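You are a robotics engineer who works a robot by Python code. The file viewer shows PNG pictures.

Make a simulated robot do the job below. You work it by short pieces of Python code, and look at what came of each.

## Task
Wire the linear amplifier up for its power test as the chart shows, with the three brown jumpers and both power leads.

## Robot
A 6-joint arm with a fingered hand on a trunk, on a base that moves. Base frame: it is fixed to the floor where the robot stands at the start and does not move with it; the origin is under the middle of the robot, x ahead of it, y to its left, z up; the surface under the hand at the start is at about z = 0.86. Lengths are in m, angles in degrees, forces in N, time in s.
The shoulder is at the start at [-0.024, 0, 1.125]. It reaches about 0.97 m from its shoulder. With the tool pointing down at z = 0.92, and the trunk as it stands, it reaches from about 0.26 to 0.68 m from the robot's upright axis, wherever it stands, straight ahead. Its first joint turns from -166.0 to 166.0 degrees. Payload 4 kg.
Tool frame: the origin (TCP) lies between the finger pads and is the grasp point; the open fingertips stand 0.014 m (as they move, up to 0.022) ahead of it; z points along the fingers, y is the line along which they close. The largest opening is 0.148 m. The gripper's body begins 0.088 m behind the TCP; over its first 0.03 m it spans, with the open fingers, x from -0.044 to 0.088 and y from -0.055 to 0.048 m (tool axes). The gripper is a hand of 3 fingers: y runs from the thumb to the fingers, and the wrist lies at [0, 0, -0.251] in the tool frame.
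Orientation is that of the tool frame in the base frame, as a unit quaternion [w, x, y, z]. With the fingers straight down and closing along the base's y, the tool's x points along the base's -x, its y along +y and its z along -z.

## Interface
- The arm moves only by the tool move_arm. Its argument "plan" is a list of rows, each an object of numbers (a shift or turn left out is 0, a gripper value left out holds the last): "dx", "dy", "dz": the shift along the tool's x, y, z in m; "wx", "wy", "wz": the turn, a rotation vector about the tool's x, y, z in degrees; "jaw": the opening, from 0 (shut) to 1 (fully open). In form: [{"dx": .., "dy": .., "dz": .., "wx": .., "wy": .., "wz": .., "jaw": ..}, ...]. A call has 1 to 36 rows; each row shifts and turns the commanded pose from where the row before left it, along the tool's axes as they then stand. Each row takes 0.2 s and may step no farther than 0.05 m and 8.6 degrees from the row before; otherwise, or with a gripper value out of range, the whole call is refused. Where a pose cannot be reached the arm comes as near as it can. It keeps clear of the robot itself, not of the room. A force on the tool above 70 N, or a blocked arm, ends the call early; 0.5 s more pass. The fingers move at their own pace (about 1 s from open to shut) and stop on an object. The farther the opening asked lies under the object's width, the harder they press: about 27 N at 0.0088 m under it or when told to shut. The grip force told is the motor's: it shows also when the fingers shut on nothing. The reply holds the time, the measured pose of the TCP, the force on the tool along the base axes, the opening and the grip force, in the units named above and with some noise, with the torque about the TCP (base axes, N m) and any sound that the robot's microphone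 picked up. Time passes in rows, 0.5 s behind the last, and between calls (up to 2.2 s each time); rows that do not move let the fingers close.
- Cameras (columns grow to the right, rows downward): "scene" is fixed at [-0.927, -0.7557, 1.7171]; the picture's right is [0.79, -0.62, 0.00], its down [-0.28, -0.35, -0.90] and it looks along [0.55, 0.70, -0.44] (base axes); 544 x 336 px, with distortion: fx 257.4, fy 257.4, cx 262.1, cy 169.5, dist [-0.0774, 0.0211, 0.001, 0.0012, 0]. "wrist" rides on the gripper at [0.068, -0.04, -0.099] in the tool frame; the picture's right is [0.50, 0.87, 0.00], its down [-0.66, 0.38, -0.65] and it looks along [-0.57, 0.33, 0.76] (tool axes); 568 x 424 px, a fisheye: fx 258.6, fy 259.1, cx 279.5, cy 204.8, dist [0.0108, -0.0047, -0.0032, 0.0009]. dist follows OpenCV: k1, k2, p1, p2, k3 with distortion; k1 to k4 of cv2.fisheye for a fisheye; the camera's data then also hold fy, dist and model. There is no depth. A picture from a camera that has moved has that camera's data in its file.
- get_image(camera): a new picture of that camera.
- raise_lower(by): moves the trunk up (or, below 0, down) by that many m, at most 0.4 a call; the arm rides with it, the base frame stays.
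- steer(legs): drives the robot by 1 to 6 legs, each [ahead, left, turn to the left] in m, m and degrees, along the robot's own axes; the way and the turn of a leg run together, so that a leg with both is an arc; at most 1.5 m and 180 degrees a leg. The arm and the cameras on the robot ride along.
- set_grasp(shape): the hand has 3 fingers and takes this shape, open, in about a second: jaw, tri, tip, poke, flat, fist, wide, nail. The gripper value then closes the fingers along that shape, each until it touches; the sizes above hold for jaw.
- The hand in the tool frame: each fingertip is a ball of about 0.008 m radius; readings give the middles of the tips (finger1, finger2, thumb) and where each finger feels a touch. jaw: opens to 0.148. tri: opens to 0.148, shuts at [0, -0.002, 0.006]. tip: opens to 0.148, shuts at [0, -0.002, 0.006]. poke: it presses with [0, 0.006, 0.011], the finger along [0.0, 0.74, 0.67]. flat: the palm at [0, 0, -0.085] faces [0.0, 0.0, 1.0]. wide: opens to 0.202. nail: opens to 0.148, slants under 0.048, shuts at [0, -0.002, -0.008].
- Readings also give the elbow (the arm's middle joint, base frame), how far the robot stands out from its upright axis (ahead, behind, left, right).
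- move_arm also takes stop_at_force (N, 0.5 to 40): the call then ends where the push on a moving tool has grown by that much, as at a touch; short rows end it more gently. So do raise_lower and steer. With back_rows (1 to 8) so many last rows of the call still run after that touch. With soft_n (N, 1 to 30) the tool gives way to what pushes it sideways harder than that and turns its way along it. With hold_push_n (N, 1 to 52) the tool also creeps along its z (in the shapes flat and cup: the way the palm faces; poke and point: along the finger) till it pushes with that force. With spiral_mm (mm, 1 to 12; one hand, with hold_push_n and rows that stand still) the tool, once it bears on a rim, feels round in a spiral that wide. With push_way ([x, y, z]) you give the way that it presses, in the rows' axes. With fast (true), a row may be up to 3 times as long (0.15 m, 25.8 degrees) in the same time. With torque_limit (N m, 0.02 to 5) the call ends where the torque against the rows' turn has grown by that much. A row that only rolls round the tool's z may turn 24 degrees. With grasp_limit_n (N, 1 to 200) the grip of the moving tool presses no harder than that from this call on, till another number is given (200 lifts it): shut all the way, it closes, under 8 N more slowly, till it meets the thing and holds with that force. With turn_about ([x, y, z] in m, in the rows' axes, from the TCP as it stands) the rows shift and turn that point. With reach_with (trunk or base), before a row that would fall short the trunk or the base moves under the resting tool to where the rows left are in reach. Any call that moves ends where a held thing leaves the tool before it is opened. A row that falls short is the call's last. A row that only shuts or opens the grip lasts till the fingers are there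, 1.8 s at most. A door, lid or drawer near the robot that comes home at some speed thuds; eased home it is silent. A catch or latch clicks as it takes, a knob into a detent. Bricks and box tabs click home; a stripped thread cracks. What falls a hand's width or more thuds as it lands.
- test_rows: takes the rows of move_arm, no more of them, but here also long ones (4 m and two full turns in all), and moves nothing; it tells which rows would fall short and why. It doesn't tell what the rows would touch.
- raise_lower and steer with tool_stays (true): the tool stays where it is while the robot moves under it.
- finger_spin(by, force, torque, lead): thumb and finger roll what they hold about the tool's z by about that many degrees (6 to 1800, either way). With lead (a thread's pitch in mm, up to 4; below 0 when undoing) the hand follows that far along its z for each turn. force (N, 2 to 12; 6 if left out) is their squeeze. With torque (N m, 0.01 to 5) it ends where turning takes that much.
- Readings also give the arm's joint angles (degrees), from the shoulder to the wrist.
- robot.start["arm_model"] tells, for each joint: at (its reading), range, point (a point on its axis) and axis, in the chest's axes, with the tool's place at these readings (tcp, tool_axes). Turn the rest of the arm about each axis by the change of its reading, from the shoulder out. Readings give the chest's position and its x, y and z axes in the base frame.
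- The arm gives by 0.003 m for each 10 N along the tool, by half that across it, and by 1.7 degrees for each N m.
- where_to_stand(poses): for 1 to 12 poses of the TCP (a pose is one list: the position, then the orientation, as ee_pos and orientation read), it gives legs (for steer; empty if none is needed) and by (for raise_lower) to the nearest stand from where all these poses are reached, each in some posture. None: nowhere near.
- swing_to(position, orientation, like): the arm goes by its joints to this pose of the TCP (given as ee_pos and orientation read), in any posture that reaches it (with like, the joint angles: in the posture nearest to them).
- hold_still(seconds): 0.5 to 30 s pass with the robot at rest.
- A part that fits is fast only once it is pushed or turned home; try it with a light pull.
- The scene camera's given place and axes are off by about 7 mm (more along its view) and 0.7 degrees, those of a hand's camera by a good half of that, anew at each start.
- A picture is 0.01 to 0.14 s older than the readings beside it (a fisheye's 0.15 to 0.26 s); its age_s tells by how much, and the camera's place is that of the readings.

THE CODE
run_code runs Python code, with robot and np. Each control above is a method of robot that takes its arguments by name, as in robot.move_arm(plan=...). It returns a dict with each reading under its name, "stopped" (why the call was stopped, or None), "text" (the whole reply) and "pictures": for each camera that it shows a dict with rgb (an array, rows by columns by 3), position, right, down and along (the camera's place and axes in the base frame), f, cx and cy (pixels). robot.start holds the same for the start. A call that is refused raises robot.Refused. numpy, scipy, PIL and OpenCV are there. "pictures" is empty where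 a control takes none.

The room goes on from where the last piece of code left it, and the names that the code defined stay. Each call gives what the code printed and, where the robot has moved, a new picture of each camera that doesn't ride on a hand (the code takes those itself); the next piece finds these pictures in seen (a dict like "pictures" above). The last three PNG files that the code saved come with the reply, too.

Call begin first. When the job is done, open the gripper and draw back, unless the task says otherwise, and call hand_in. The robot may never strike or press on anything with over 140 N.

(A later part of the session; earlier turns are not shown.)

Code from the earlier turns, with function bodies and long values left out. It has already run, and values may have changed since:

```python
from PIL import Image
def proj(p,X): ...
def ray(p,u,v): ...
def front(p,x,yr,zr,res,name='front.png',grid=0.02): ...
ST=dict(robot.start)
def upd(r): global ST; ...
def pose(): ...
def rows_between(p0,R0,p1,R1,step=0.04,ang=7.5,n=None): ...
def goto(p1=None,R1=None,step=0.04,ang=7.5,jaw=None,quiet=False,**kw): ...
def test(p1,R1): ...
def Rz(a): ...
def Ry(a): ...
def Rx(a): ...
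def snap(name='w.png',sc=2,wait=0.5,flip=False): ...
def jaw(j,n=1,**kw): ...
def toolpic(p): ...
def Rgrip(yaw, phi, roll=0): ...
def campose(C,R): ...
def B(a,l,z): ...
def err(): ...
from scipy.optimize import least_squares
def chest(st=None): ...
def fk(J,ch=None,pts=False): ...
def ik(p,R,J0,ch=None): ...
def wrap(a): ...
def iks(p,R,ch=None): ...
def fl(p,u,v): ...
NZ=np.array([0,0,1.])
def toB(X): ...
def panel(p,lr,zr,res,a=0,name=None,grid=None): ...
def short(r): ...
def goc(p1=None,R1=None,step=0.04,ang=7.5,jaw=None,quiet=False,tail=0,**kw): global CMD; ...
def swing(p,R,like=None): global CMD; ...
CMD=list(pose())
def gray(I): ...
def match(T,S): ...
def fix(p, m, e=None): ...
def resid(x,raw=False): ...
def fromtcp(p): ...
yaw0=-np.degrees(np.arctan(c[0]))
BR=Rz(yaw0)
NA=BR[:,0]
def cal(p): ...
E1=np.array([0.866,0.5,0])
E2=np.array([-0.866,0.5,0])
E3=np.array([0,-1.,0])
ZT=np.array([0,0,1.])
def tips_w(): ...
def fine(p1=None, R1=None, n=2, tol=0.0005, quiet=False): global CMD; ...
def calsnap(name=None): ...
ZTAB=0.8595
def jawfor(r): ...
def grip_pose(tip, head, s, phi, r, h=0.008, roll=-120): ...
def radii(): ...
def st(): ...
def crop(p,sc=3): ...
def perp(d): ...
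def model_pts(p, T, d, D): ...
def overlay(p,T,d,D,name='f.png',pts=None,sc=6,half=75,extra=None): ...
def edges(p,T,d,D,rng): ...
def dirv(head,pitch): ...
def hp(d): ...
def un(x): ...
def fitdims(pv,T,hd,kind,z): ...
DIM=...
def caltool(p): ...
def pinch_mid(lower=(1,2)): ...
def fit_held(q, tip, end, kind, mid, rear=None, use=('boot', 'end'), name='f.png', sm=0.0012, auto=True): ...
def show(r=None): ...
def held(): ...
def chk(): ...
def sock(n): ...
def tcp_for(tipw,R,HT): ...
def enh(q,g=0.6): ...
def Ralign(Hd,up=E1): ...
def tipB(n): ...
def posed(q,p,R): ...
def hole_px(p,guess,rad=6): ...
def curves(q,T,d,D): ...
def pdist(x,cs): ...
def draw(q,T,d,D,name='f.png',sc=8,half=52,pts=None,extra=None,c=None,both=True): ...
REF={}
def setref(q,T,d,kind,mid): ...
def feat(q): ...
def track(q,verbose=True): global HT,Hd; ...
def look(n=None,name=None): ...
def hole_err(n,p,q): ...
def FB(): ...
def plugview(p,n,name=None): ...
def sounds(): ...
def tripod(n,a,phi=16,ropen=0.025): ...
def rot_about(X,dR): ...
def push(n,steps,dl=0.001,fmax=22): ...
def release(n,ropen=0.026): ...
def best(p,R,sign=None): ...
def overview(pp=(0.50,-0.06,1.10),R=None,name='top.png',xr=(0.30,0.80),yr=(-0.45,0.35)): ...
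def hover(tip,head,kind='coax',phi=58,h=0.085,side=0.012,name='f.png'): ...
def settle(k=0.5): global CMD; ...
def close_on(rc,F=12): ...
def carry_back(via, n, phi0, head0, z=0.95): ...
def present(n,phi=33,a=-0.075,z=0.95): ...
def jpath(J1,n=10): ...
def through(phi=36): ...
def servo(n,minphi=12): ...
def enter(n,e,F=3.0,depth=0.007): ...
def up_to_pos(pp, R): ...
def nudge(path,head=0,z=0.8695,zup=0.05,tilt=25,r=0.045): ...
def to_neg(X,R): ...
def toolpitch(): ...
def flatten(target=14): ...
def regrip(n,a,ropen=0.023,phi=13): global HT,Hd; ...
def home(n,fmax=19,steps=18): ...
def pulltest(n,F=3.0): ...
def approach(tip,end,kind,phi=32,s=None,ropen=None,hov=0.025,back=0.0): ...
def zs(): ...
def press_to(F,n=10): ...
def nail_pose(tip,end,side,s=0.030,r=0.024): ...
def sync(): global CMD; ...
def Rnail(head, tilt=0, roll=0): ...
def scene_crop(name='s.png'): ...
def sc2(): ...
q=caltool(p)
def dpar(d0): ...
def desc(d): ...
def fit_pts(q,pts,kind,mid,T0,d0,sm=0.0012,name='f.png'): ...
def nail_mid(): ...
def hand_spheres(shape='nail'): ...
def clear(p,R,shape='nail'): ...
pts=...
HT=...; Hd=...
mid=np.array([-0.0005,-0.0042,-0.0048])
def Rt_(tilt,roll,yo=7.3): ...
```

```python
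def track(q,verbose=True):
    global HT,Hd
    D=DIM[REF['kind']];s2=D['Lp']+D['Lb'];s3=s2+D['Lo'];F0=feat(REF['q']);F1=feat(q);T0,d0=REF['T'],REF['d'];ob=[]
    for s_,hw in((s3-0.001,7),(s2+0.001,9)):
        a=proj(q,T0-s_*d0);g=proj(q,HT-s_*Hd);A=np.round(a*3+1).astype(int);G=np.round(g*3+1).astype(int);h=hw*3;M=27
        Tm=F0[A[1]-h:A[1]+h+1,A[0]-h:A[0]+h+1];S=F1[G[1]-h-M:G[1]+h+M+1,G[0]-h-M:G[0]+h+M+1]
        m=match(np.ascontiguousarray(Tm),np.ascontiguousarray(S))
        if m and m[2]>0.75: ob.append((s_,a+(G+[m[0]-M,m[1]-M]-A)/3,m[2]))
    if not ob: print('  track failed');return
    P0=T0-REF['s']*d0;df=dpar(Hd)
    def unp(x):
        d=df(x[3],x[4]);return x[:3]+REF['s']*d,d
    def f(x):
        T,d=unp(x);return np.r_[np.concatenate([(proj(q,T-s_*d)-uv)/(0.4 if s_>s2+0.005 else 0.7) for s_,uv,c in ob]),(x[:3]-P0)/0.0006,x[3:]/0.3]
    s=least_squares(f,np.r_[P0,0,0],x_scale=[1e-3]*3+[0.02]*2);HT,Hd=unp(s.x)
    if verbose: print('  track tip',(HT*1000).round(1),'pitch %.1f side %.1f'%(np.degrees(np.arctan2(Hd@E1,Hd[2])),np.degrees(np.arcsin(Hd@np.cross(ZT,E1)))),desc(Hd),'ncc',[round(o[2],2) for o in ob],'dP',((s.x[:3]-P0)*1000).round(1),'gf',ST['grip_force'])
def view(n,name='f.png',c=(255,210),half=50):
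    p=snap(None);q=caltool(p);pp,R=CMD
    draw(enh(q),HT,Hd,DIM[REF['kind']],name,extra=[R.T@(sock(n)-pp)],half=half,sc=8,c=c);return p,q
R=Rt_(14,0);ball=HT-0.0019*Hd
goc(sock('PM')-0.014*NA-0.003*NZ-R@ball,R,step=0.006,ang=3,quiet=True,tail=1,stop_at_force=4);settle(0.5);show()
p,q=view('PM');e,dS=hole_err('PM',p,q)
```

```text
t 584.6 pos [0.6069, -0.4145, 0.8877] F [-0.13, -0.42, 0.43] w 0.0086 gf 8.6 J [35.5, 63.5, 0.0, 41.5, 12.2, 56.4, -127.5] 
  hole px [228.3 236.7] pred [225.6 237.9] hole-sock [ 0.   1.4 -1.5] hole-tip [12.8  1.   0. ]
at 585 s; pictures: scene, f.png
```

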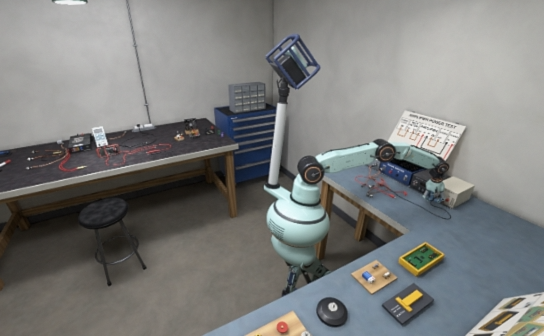

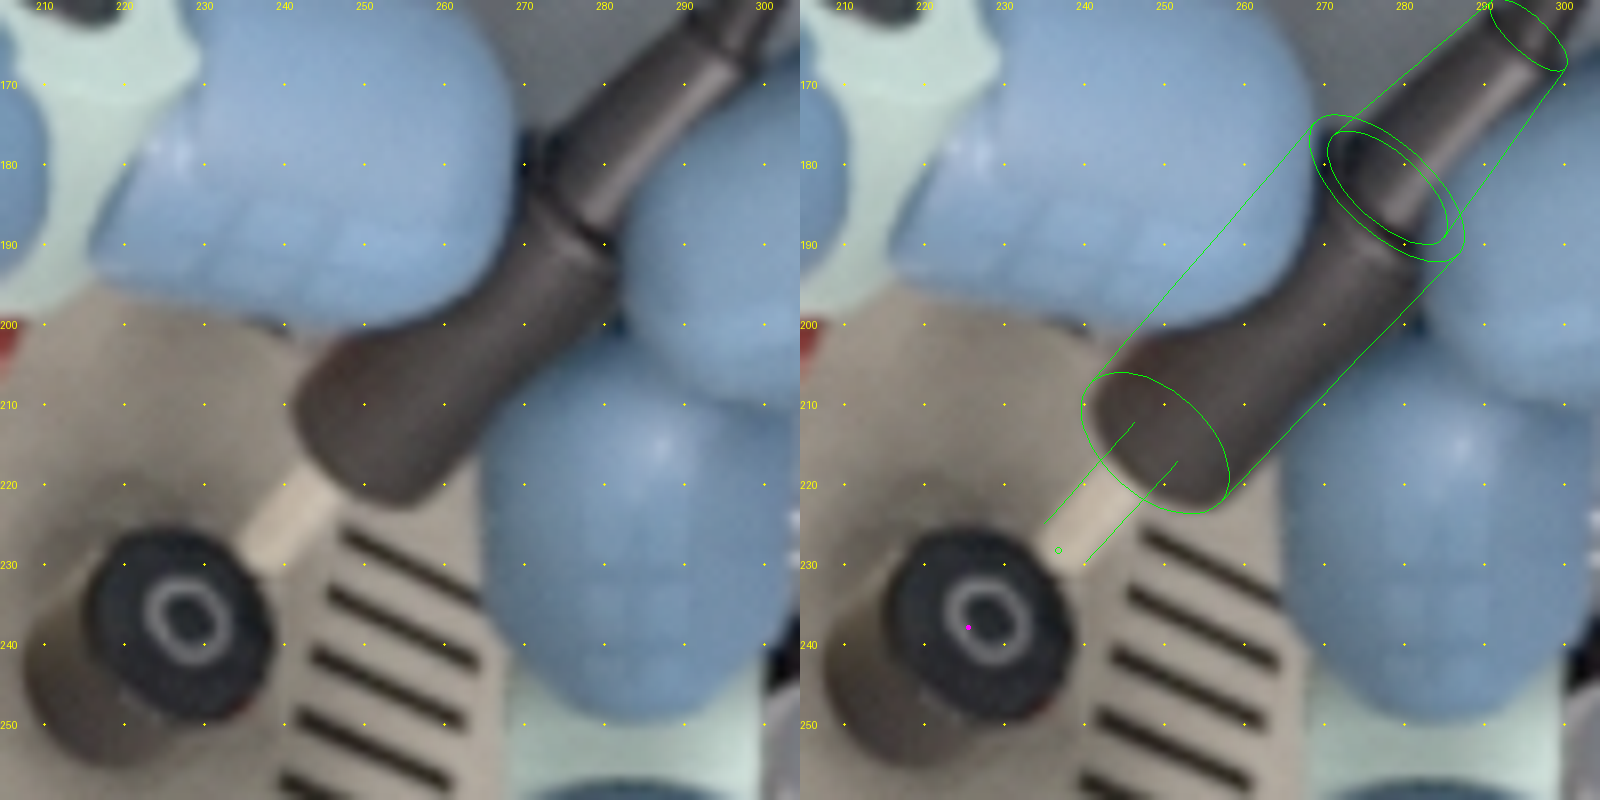

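```python
def on_ray(q,px,X):
    r=ray(q,*px);return q['position']+r*((X-q['position'])@r),r
ball,rt=on_ray(q,(238.2,226.8),HT-0.0019*Hd)
H=sock('PM')+dS;rw=R@rt;print(ball,rw@BR)
goc(H-0.006*rw-R@ball,R,step=0.003,quiet=True,tail=1,stop_at_force=4)
p,q=view('PM','f0.png',c=(245,220),half=35)
goc(CMD[0]+0.009*rw,step=0.0008,quiet=True,stop_at_force=2.0)
p,q=view('PM','f.png',c=(245,220),half=35);print('ball rel hole',((pose()[0]+pose()[1]@ball-H)@BR*1000).round(1),FB());st()
```

```text
[-0.0316 -0.0081 -0.0057] [ 0.808   0.3038 -0.5048]
t 589.8 pos [0.6228, -0.4165, 0.8867] F [-2.0, -0.1, -1.1] w 0.0091 gf 10.3 J [34.9, 68.0, 0.0, 32.2, 11.4, 61.0, -125.5] stopped in row 12: the force on the tool changed by as much as was ask
   err mm [0. 0. 0.] deg [0. 0. 0.]
ball rel hole [ 0.9  0.2 -0.1] [-1.7 -1.  -1. ]
w 0.0089 gf 12.0 r,z [ 9.4  9.8 14.7] [ -8.6 -11.2  -6.5] F [-1.81, -0.65, -1.01] touch [[0.005, 0.0007, -0.0057], [-0.0041, 0.0017, -0.0051], [-0.001, -0.0106, -0.0066]] pos [0.6228, -0.4165, 0.8868]
at 590 s; pictures: scene, f0.png, f.png
```

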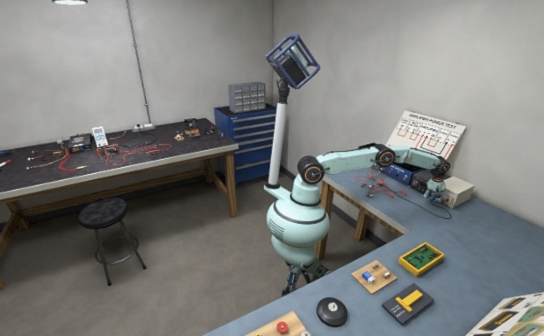

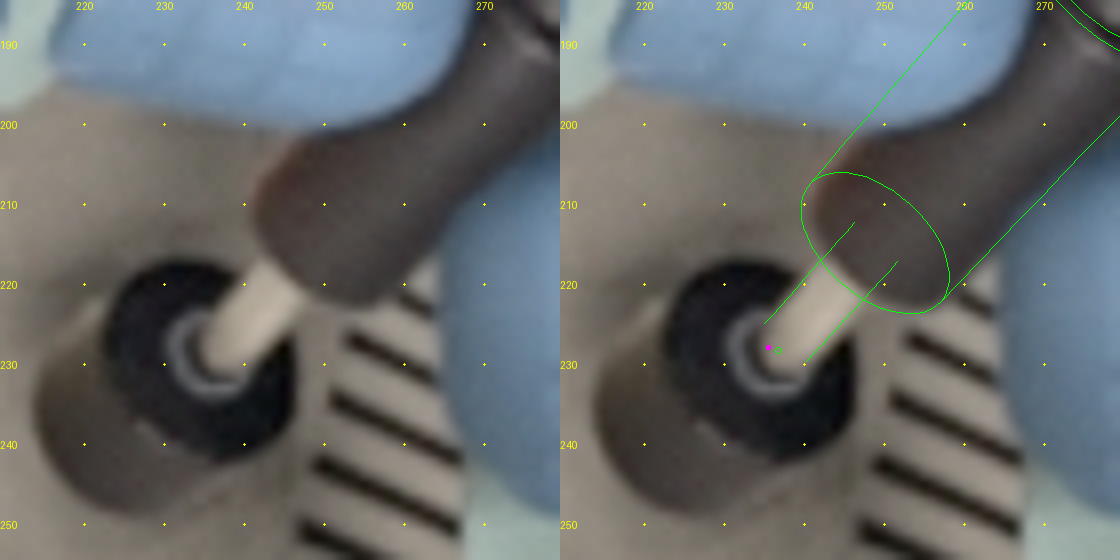

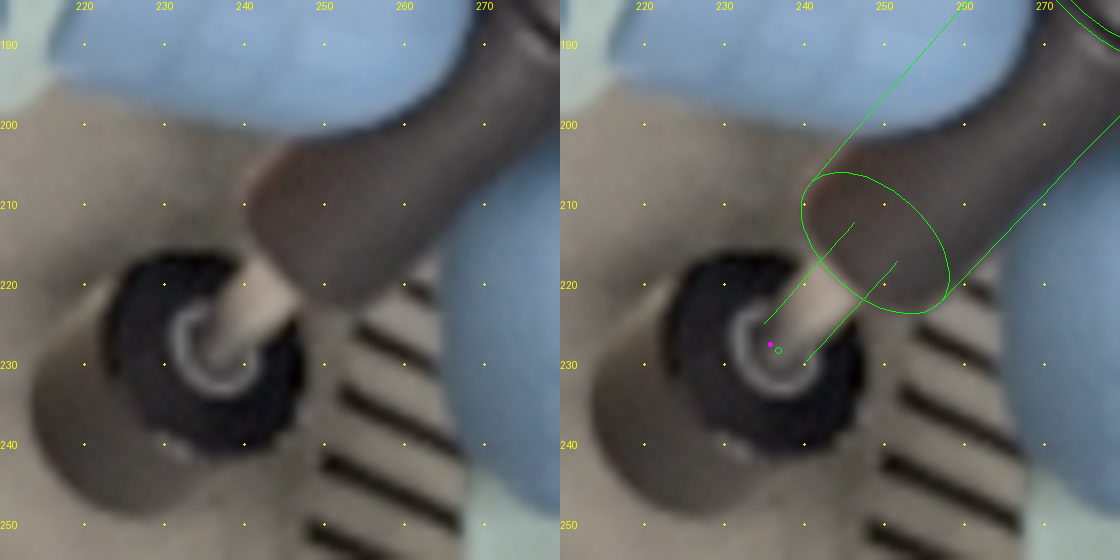

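```python
p=snap('w.png');st();print(FB(),ST['joints'] if 'joints' in ST else list(ST.keys()))
```

```text
w 0.0089 gf 11.7 r,z [ 9.4  9.8 14.7] [ -8.6 -11.2  -6.5] F [-2.07, -0.5, -0.22] touch [[0.0046, 0.0006, -0.0054], [-0.0047, 0.001, -0.0045], [-0.0014, -0.01, -0.0064]] pos [0.6228, -0.4165, 0.8868]  
[-1.9 -0.9 -0.2] ['stopped', 'text', 't', 'ee_pos', 'orientation', 'contact_force', 'mean force', 'wrist_torque', 'width', 'grip_force', 'shape', 'fingertips', 'touch', 'joint angles', 'elbow', 'trunk travel left (down, up)', 'robot x, y, heading', 'stands out', 'chest position', 'chest axes', 'pictures']
at 591 s; pictures: scene, w.png
```

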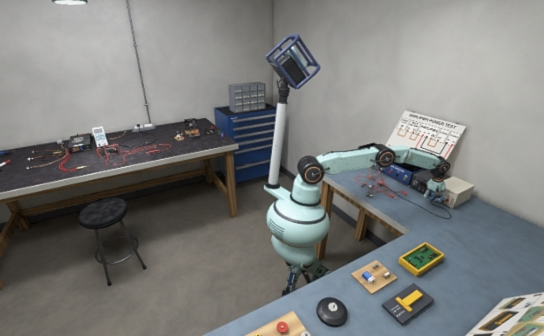

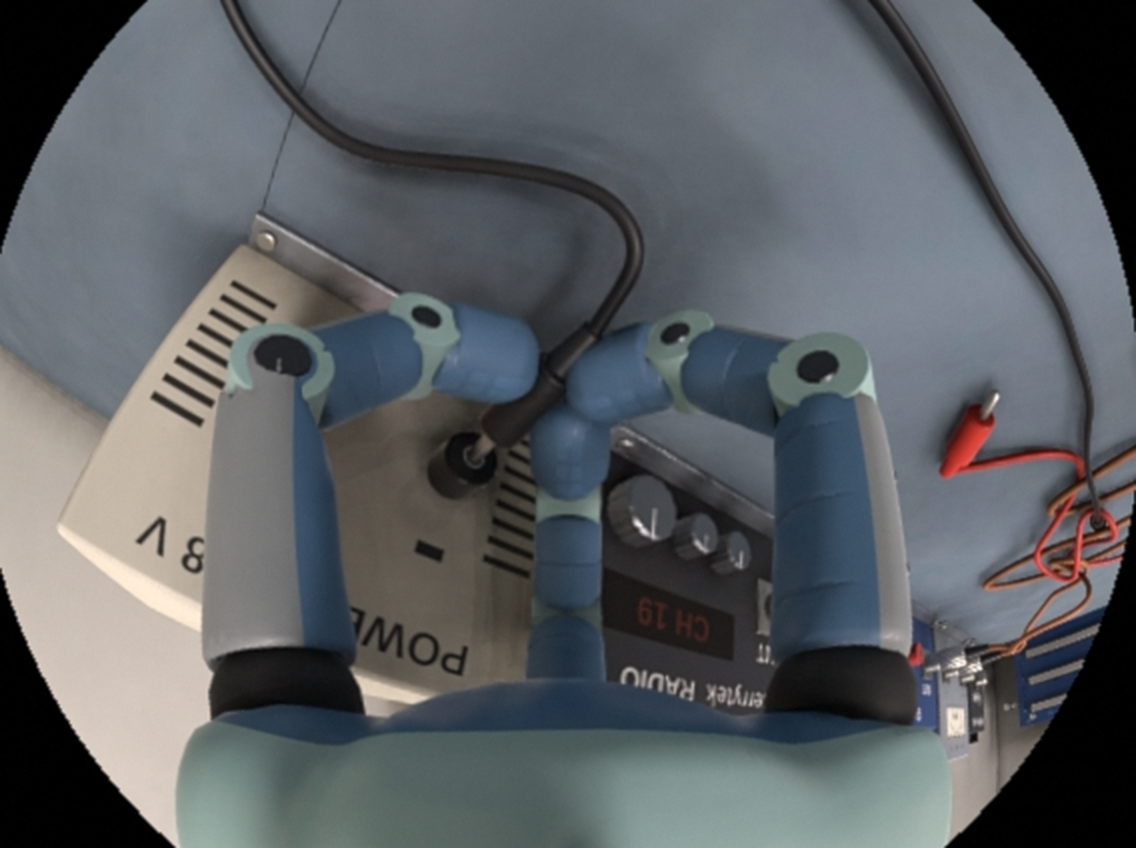

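```python
print(DIM);print(HT,Hd,mid,ball,H,sock('PM'))
p,q=view('PM')
print(clear(*CMD), desc(Hd))
```

```text
{'coax': {'Lp': 0.011, 'Lb': 0.0217, 'Lo': 0.0202, 'rp': 0.0015, 'rb': 0.0086, 'r1': 0.005, 'r2': 0.0029}, 'ban': {'Lp': 0.0125, 'Lb': 0.025, 'Lo': 0.013, 'rp': 0.0019, 'rb': 0.0057, 'r1': 0.0044, 'r2': 0.0028}}
[-0.0332 -0.0083 -0.0056] [-0.9918 -0.1257 -0.0242] [-0.0005 -0.0042 -0.0048] [-0.0316 -0.0081 -0.0057] [ 0.6506 -0.4259  0.9004] [ 0.6504 -0.4273  0.9018]
panel 1.9 table 19.5 theta(from tip plane) -1.4 azim -172.8
at 591 s; pictures: scene, f.png
```

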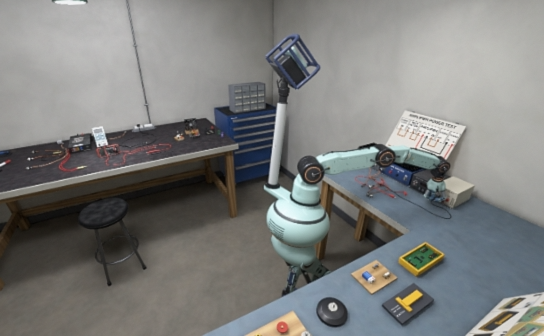

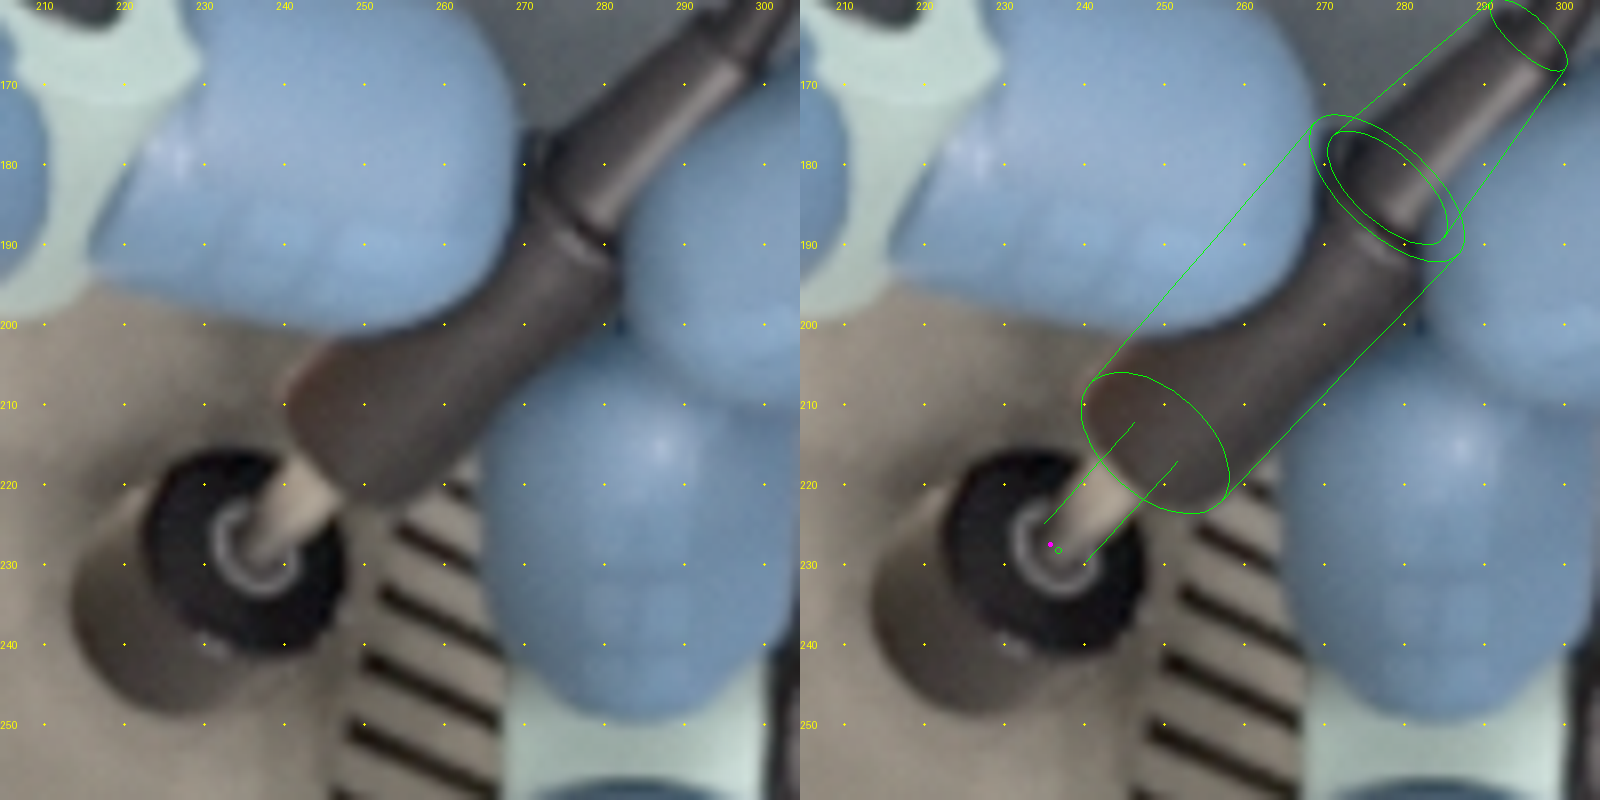

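```python
def pivot_step(Bc,G_t,L,el,tilt,roll,az=0,F=2.5,yo=7.3):
    # put grasp point G_t (tool) at distance L behind ball centre Bc with plug elevation el
    d=Rz(yaw0+az)@Ry(-el)@np.array([1.,0,0]);R=Rt_(tilt,roll,yo)
    return Bc-L*d-R@G_t,R
pp,R=CMD
Bc=pp+R@ball;G0=pp+R@mid;L0=np.linalg.norm(Bc-G0);d0=(Bc-G0)/L0
print(L0,toB(Bc)-toB(sock('PM')),'el',np.degrees(np.arcsin(d0[2])),'az',np.degrees(np.arctan2(d0[1],d0[0]))-yaw0)
for el,tl,ro in [(12,15,0),(9,17,0),(6,19,0),(3,22,-2),(0,25,-4),(0,30,-6),(0,35,-10),(0,40,-12)]:
    P,R=pivot_step(Bc,mid,L0,el,tl,ro);print(el,tl,ro,clear(P,R),'| +11mm',clear(P+0.011*NA,R),[k for k in iks(P,R) if k[0][5]>0])
```

```text
0.031346398843685036 [ 0.0009  0.0015 -0.0017] el 15.855179922191583 az -0.16741840240685413
12 15 0 panel 3.2 table 21.1 | +11mm panel -7.8 table 21.1 [(array([  35.,   67.,    0.,   35.,   12.,   59., -126.]), 33.0)]
9 17 0 panel 4.9 table 21.7 | +11mm panel -6.1 table 21.7 [(array([  35.,   64.,    0.,   40.,   14.,   55., -128.]), 38.0)]
6 19 0 panel 6.6 table 22.3 | +11mm panel -4.4 table 22.3 [(array([  36.,   62.,    0.,   45.,   16.,   50., -130.]), 42.0)]
3 22 -2 panel 8.5 table 21.9 | +11mm panel -2.5 table 21.9 [(array([  35.,   59.,    0.,   52.,   17.,   43., -131.]), 41.0)]
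0 25 -4 panel 10.3 table 21.5 | +11mm panel -0.7 table 21.5 [(array([  35.,   56.,    0.,   58.,   18.,   36., -133.]), 39.0)]
0 30 -6 panel 13.5 table 18.5 | +11mm panel 2.5 table 18.5 [(array([  35.,   53.,    0.,   66.,   24.,   26., -138.]), 34.0)]
0 35 -10 panel 15.7 table 15.3 | +11mm panel 4.7 table 15.3 [(array([  34.,   51.,    0.,   73.,   30.,   15., -143.]), 29.0)]
0 40 -12 panel 16.6 table 12.7 | +11mm panel 5.6 table 12.7 [(array([  34.,   50.,    0.,   78.,   61.,    8., -173.]), -1.0)]
at 591 s; pictures: none, as the robot has not moved
```

```python
def cropb(p,sc=4,box=(205,150,315,260)): 
    return np.array(Image.fromarray(enh(p)['rgb']).crop(box).resize(((box[2]-box[0])*sc,(box[3]-box[1])*sc),Image.BICUBIC))
ims=[];adv=0.0003
for el,tl,ro in [(13,15,0),(10,16.5,0),(7,18,0)]:
    P,R=pivot_step(Bc+adv*NA,mid,L0,el,tl,ro)
    goc(P,R,quiet=True,step=0.001,ang=1,tail=1)
    p=snap(None);ims.append(cropb(p));print(el,tl,FB(),ST['grip_force'],ST['touch'],sounds())
    if FB()[0]>-2.0: adv+=0.0004
    if not held(): break
Image.fromarray(np.hstack(ims)).save('f.png')
```

```text
13 15 [-1.7 -1.2 -1.4] 12.3 [[0.0061, 0.0019, -0.0065], [-0.0044, 0.0008, -0.005], [-0.0009, -0.0101, -0.0073]] []
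10 16.5 [-0.  -1.1 -2.4] 12.0 [[0.0042, 0.002, -0.0067], [-0.0038, 0.0014, -0.0038], [-0.0013, -0.0098, -0.0071]] []
7 18 [-1.3 -1.4 -3.5] 11.9 [[0.0045, 0.0018, -0.0051], [-0.0031, 0.0027, -0.0038], [-0.0007, -0.0098, -0.0074]] []
at 595 s; pictures: scene, f.png
```

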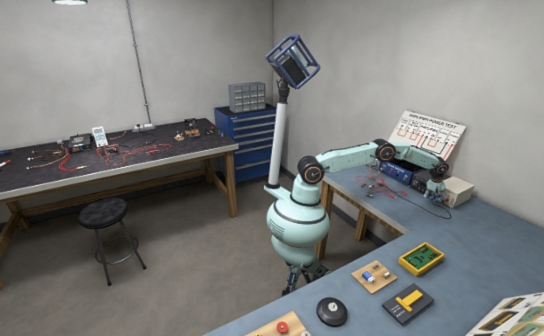

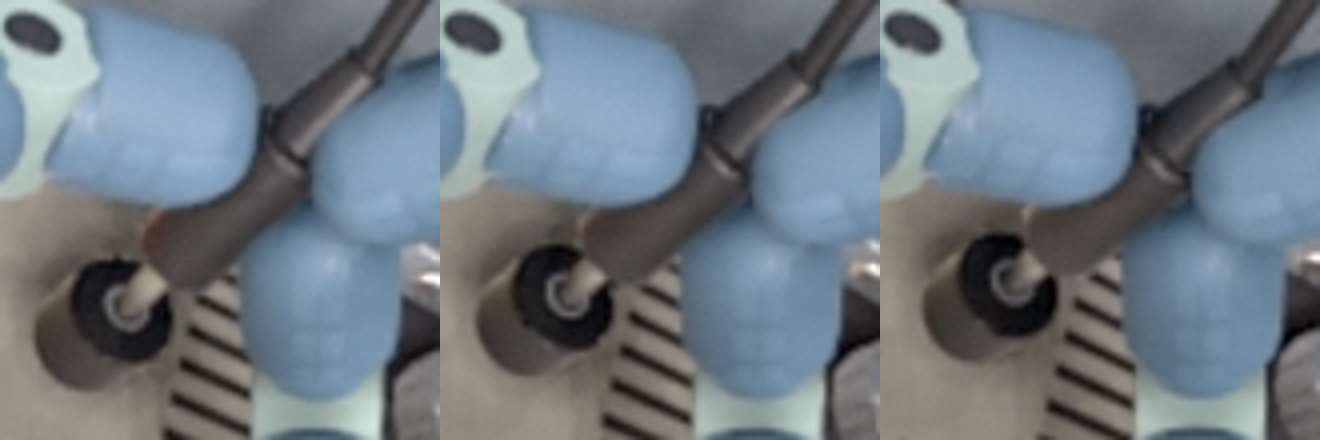

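```python
ims=[]
for el,tl,ro,da in [(7,18,0,0.0008),(7,18,0,0.0008),(5,18,0,0.0005)]:
    adv+=da
    P,R=pivot_step(Bc+adv*NA,mid,L0,el,tl,ro)
    goc(P,R,quiet=True,step=0.001,ang=1,tail=1)
    p=snap(None);ims.append(cropb(p));print(el,tl,adv,FB(),ST['grip_force'],ST['touch'],sounds(),clear(*CMD))
    if not held() or FB()[0]<-5: break
Image.fromarray(np.hstack(ims)).save('f.png')
```

```text
7 18 0.0023 [-2.1 -0.6 -3.2] 11.9 [[0.0048, 0.0028, -0.0058], [-0.0024, 0.0018, -0.0041], [-0.001, -0.0093, -0.0071]] [] panel 4.9 table 22.3
7 18 0.0031 [-4.3 -0.8 -2.9] 12.2 [[0.0053, 0.0018, -0.0059], [-0.0031, 0.0018, -0.0035], [-0.0005, -0.0101, -0.0055]] [] panel 4.1 table 22.3
5 18 0.0036 [-5.9 -1.6 -3.7] 11.7 [[0.0049, 0.0011, -0.0071], [-0.0031, 0.0028, -0.0036], [-0.0008, -0.0109, -0.006]] [] panel 3.7 table 23.4
at 599 s; pictures: scene, f.png
```

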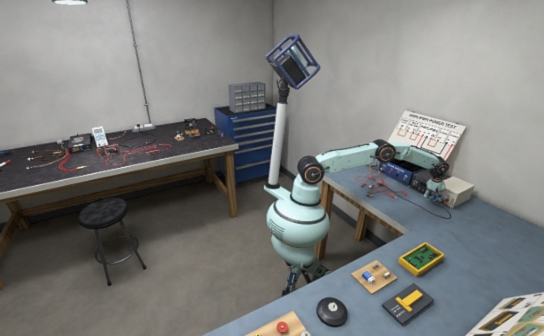

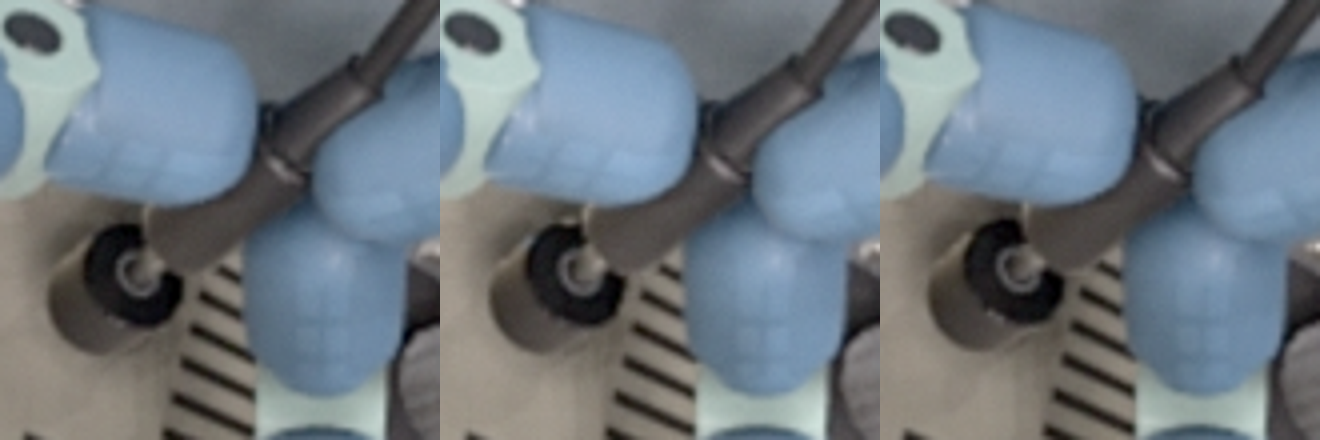

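```python
p=snap(None);q=caltool(p);pp,R=CMD
# hypothesis: plug along line from grasp point to hole
Ht=R.T@(H-pp);d=Ht-mid;print('dist grasp-hole',np.linalg.norm(d));d/=np.linalg.norm(d)
T=Ht+0.004*d
print('world el',np.degrees(np.arcsin((R@d)[2])))
draw(enh(q),T,d,DIM['ban'],'f.png',extra=[Ht],half=50,sc=8,c=(262,200));st()
```

```text
dist grasp-hole 0.026865565380633952
world el 6.257071409776884
w 0.0083 gf 11.6 r,z [ 9.4  8.1 14.7] [-8.6 -8.9 -6.5] F [-6.12, -0.7, -3.46] touch [[0.0054, 0.0011, -0.0053], [-0.0024, 0.0022, -0.0044], [-0.0005, -0.0104, -0.006]] pos [0.6253, -0.4164, 0.8923]
at 599 s; pictures: scene, f.png
```

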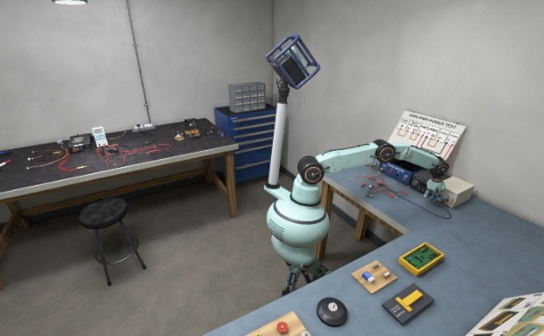

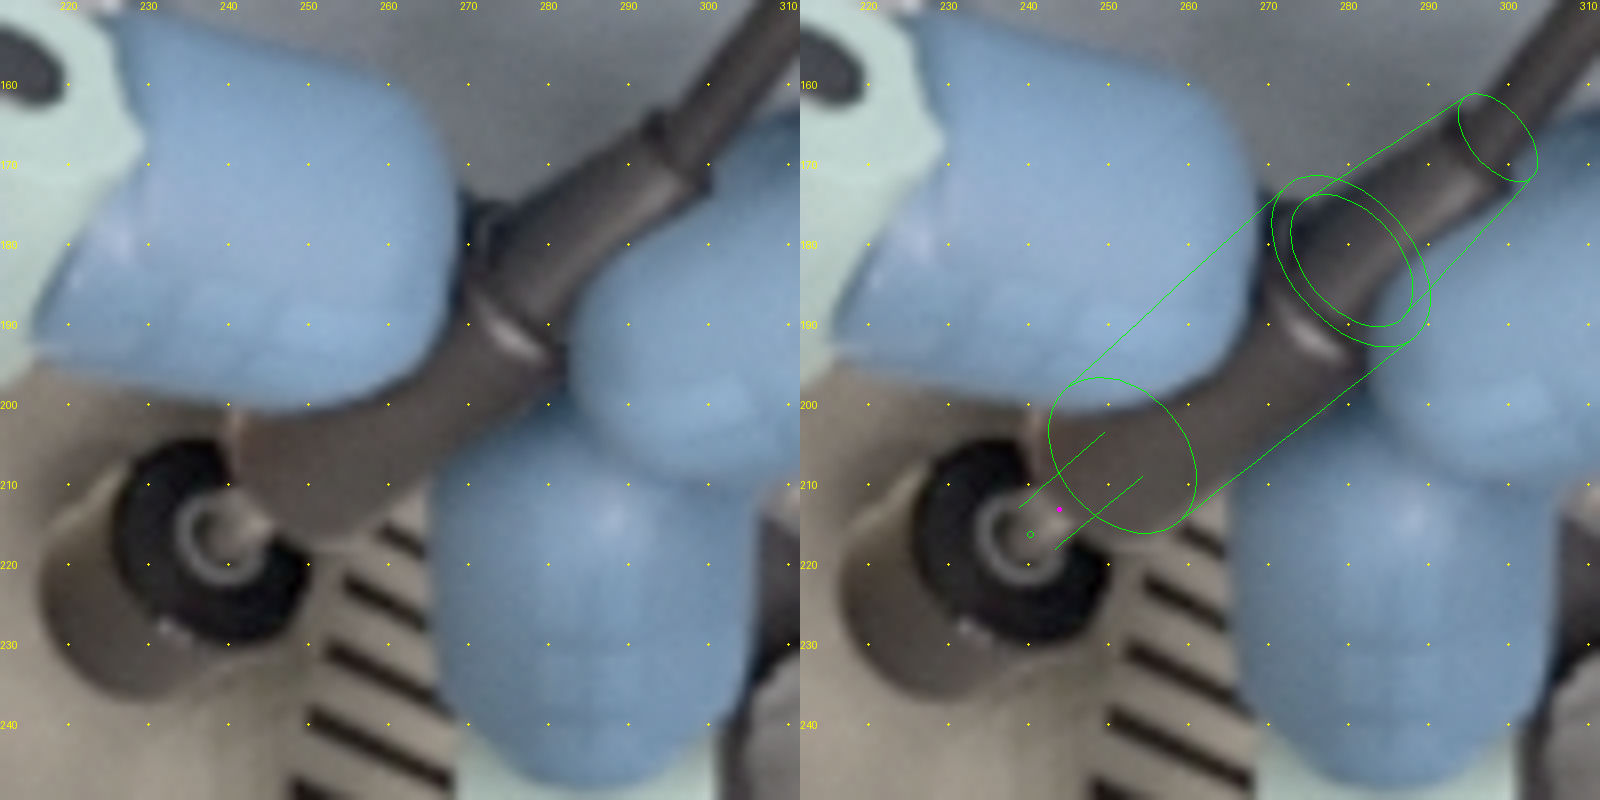

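```python
ims=[]
for el,tl,ro in [(3,20,-1),(1,22,-2),(0,25,-3)]:
    P,R=pivot_step(Bc+adv*NA,mid,L0,el,tl,ro)
    goc(P,R,quiet=True,step=0.001,ang=1,tail=1)
    p=snap(None);ims.append(cropb(p));print(el,tl,adv,FB(),ST['grip_force'],ST['touch'],sounds(),clear(*CMD));err()
    if FB()[0]>-4.0: adv+=0.0006
    if not held() or FB()[0]<-9: break
Image.fromarray(np.hstack(ims)).save('f.png')
```

```text
3 20 0.0036 [-3.5 -0.2 -3.8] 12.3 [[0.0047, 0.0018, -0.0064], [-0.0019, 0.0021, -0.0026], [0.0003, -0.0108, -0.006]] [] panel 4.3 table 23.2
   err mm [-1.5  0.2 -0.9] deg [0.06 0.28 0.26]
1 22 0.0042 [-2.2 -0.8 -3.3] 12.0 [[0.0054, 0.0016, -0.0068], [-0.0017, 0.0021, -0.0041], [0.0007, -0.0106, -0.0064]] [] panel 5.9 table 23.0
   err mm [-0.7 -0.1 -0.4] deg [-0.19  0.6   0.39]
0 25 0.0048 [-1.7 -0.6 -2.6] 11.8 [[0.0044, 0.0033, -0.0076], [-0.0022, 0.0023, -0.0028], [-0.0002, -0.0108, -0.006]] [] panel 8.0 table 21.7
   err mm [-1.   1.2 -1.2] deg [0.12 0.48 0.13]
at 604 s; pictures: scene, f.png
```

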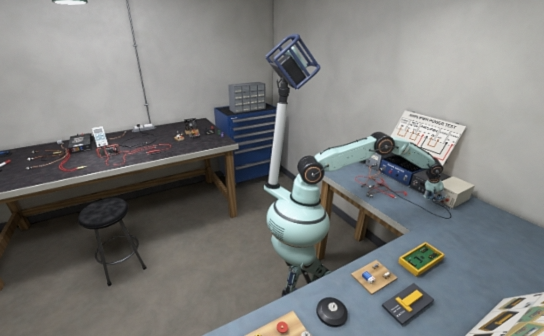

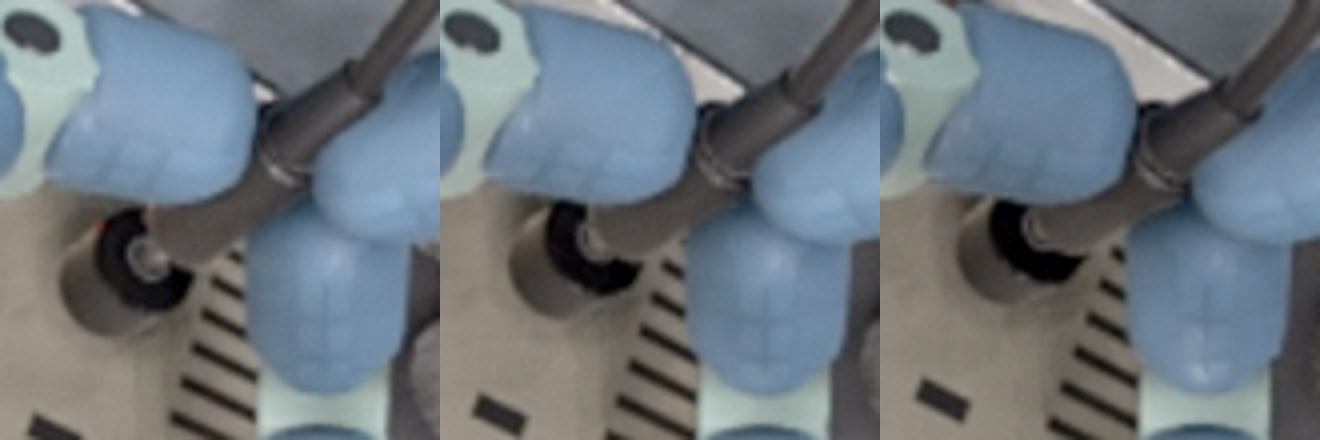

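```python
ims=[]
for i in range(5):
    adv+=0.001
    P,R=pivot_step(Bc+adv*NA,mid,L0,0,25+0.6*i,-3-0.4*i)
    goc(P,R,quiet=True,step=0.001,ang=1,tail=2)
    sd=sounds()
    p=snap(None);ims.append(cropb(p,3));print(adv,FB(),ST['grip_force'],ST['touch'],sd,sounds(),clear(*pose()))
    if not held() or FB()[0]<-9: break
Image.fromarray(np.hstack(ims)).save('f.png')
```

```text
0.0063999999999999994 [-4.  -0.4 -3.1] 11.8 [[0.0051, 0.0024, -0.0083], [-0.0016, 0.0022, -0.0039], [0.0001, -0.0109, -0.0061]] [] [] panel 8.6 table 20.8
0.0073999999999999995 [-4.7 -0.6 -1.6] 12.1 [[0.0056, 0.0018, -0.0085], [-0.0016, 0.0019, -0.0059], [-0.0005, -0.011, -0.0071]] [] [] panel 5.9 table 22.1
0.0084 [-6.2 -0.8 -1.9] 11.8 [[0.0053, 0.0018, -0.0085], [-0.0021, 0.0012, -0.0053], [-0.0014, -0.0116, -0.007]] [] [] panel 5.1 table 22.2
0.009399999999999999 [-9.  -1.  -1.4] 11.9 [[0.0051, 0.0022, -0.0085], [-0.0018, 0.0017, -0.0053], [-0.0011, -0.0112, -0.0059]] [] [] panel 6.6 table 21.5
0.0104 [-7.7  0.1 -1. ] 12.4 [[0.0056, 0.002, -0.0095], [-0.0014, 0.0009, -0.0056], [-0.0005, -0.0107, -0.0061]] [] [] panel 6.6 table 20.7
at 611 s; pictures: scene, f.png
```

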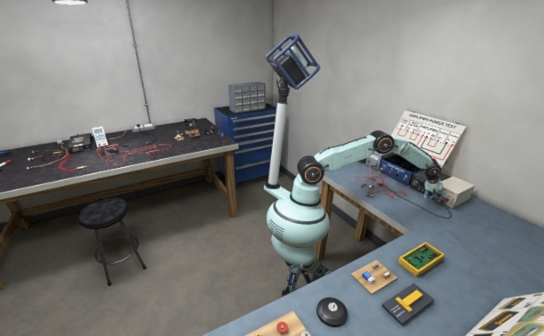

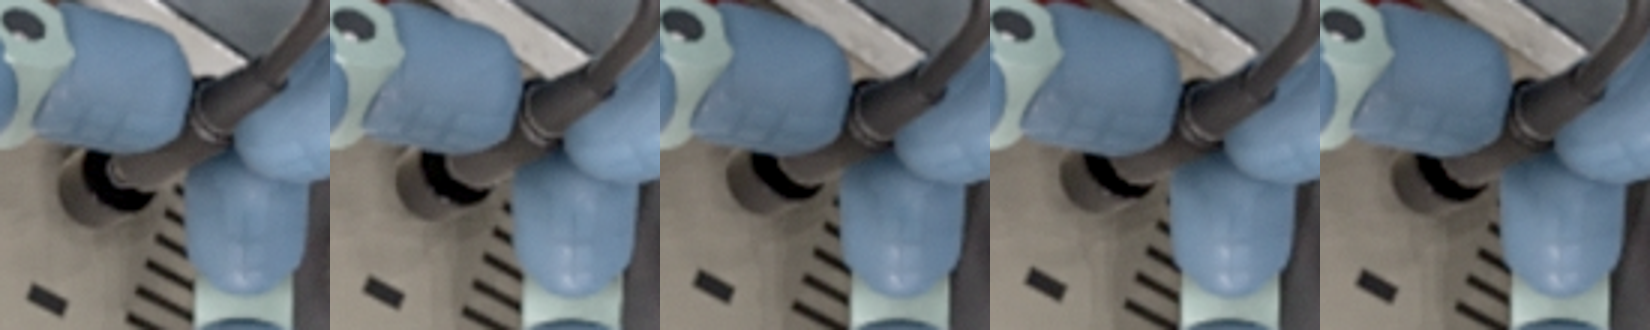

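```python
jaw(0.0,3,grasp_limit_n=20);st()
ims=[];snapd=False
for i in range(8):
    adv+=0.001
    P,R=pivot_step(Bc+adv*NA,mid,L0,0,min(27.4+0.5*i,30),-4.6-0.3*i)
    goc(P,R,quiet=True,step=0.001,ang=1,tail=2)
    sd=sounds();snapd|=any('snap' in x for x in sd)
    p=snap(None);ims.append(cropb(p,3));print(round(adv,4),FB(),ST['grip_force'],ST['touch'],sd,sounds(),clear(*pose()))
    if not held() or FB()[0]<-(14 if snapd else 18): break
Image.fromarray(np.hstack(ims[-5:])).save('f.png')
```

```text
w 0.0087 gf 20.1 r,z [ 8.7  7.4 15.6] [ -9.9 -10.3  -8.1] F [-7.55, 1.42, -1.08] touch [[0.0034, 0.0019, -0.0093], [-0.0024, 0.0021, -0.0054], [-0.0008, -0.0107, -0.0057]] pos [0.6309, -0.4188, 0.8959]  
0.0114 [-10.5  -0.3  -2. ] 19.7 [[0.0038, 0.0022, -0.0083], [-0.0019, 0.0012, -0.0049], [-0.0012, -0.0108, -0.0067]] [] [] panel 5.8 table 22.5
0.0124 [-7.9 -1.1 -2.2] 20.1 [[0.0041, 0.0022, -0.0091], [-0.0023, 0.0015, -0.0054], [-0.0015, -0.0116, -0.0063]] [] [] panel 4.6 table 20.7
0.0134 [-8.1 -1.7 -2.3] 20.1 [[0.0042, 0.0022, -0.0083], [-0.0024, 0.0021, -0.0047], [-0.0022, -0.0111, -0.0061]] ['heard: snap'] [] panel 4.1 table 20.8
0.0144 [-8.  -0.9 -2.4] 19.6 [[0.0039, 0.0011, -0.0076], [-0.002, 0.0015, -0.005], [-0.0008, -0.0112, -0.0063]] [] [] panel 2.3 table 20.8
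0.0154 [-9.7 -1.4 -2.1] 20.3 [[0.004, 0.0016, -0.0094], [-0.0016, 0.0012, -0.0049], [-0.0017, -0.0108, -0.0058]] [] [] panel 3.4 table 20.9
0.0164 [-14.5  -0.6  -1.6] 20.3 [[0.0036, 0.0019, -0.0087], [-0.0019, 0.0008, -0.0047], [-0.0009, -0.0115, -0.0063]] [] [] panel 3.3 table 20.3
at 621 s; pictures: scene, f.png
```

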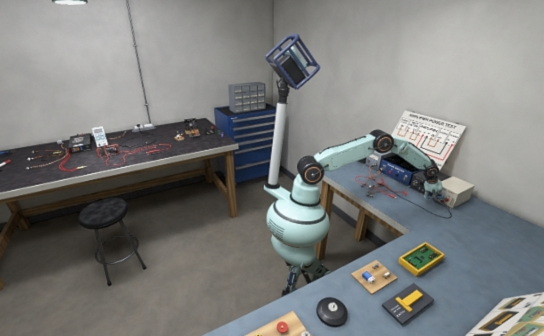

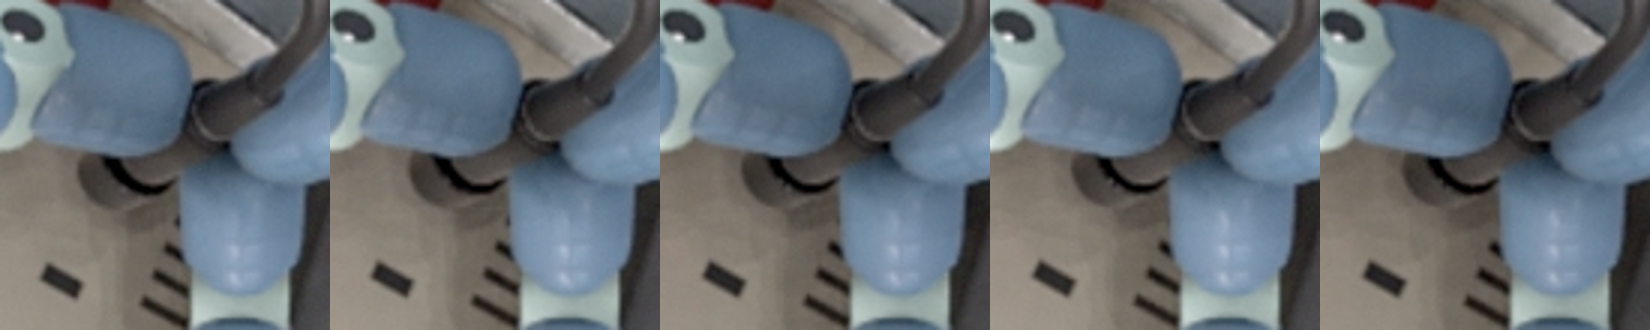

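```python
pulltest('PM');print(clear(*pose()))
goc(CMD[0]-0.001*NA+[0,0,-0.0005],quiet=True,step=0.002,tail=1);print(FB())
jaw(0.0155/0.148,3);st();print(clear(*pose()))
p=snap('w.png')
```

```text
pull [ 4.4 -2.8 -1.3] moved -0.3 []
rest [-5.  -0.1  0. ]
panel 3.8 table 19.4
[-2.1  1.4 -0.2]
w 0.015 gf 0.0 r,z [11.6 11.6 20.1] [ -8.9 -10.2  -8.5] F [-1.12, 0.75, 0.28] touch None pos [0.6353, -0.4188, 0.8943]  
panel -0.4 table 16.7
at 626 s; pictures: scene, w.png
```

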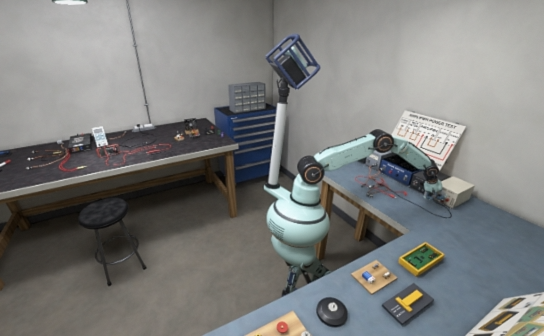

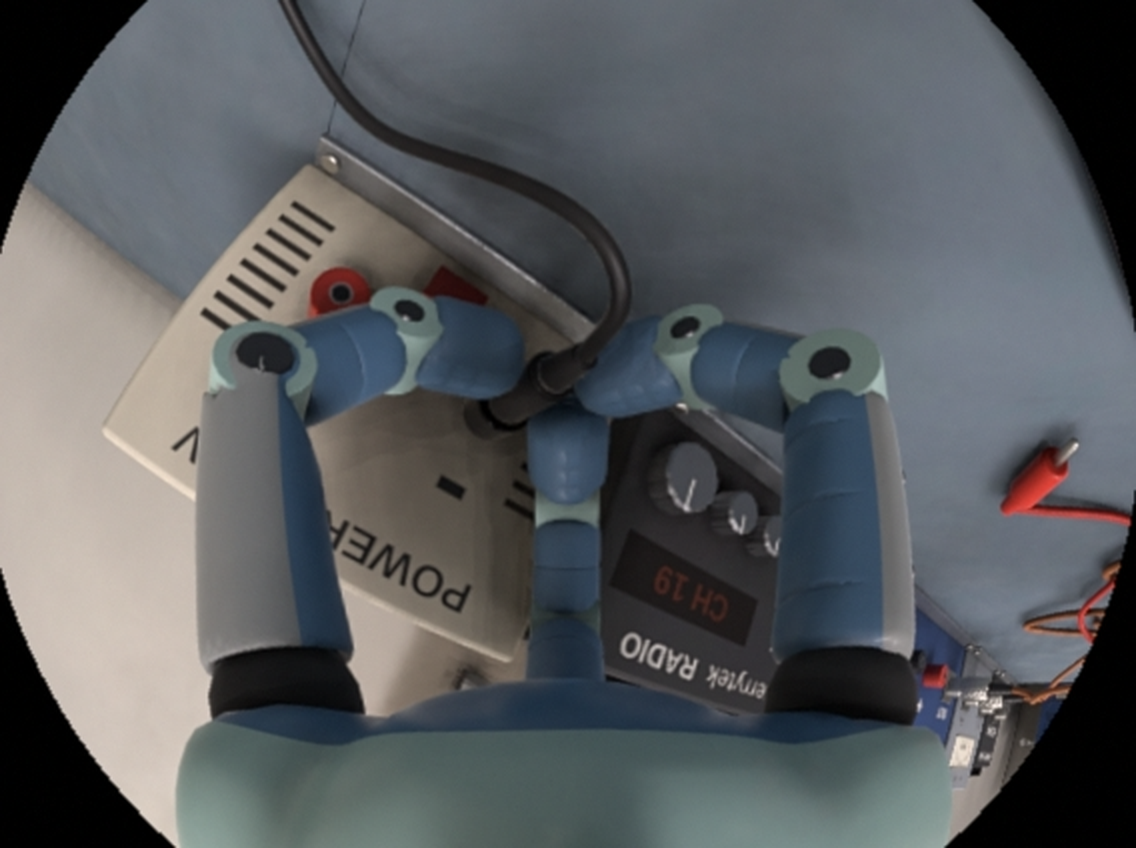

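```python
goc(CMD[0]-0.007*NA,quiet=True,step=0.003,stop_at_force=3);print(FB())
jaw(jawfor(0.021),2);print(clear(*pose()))
goc(CMD[0]-0.003*NA+[0,0,0.012],quiet=True,step=0.004,stop_at_force=3)
goc(CMD[0]-0.006*NA+[0,0,0.025],quiet=True,step=0.008,stop_at_force=3);print(FB())
jaw(0.5,2) if False else None
goc(CMD[0]-0.03*NA+[0,0,0.01],quiet=True)
p=calsnap('w.png');plugview(p,'PM','f.png')
p=overview()
```

```text
[ 1.3 -0.3  0.6]
panel -4.4 table 12.0
[-0.3  0.1 -0.7]
at 638 s; pictures: scene, f.png, w.png, top.png
```

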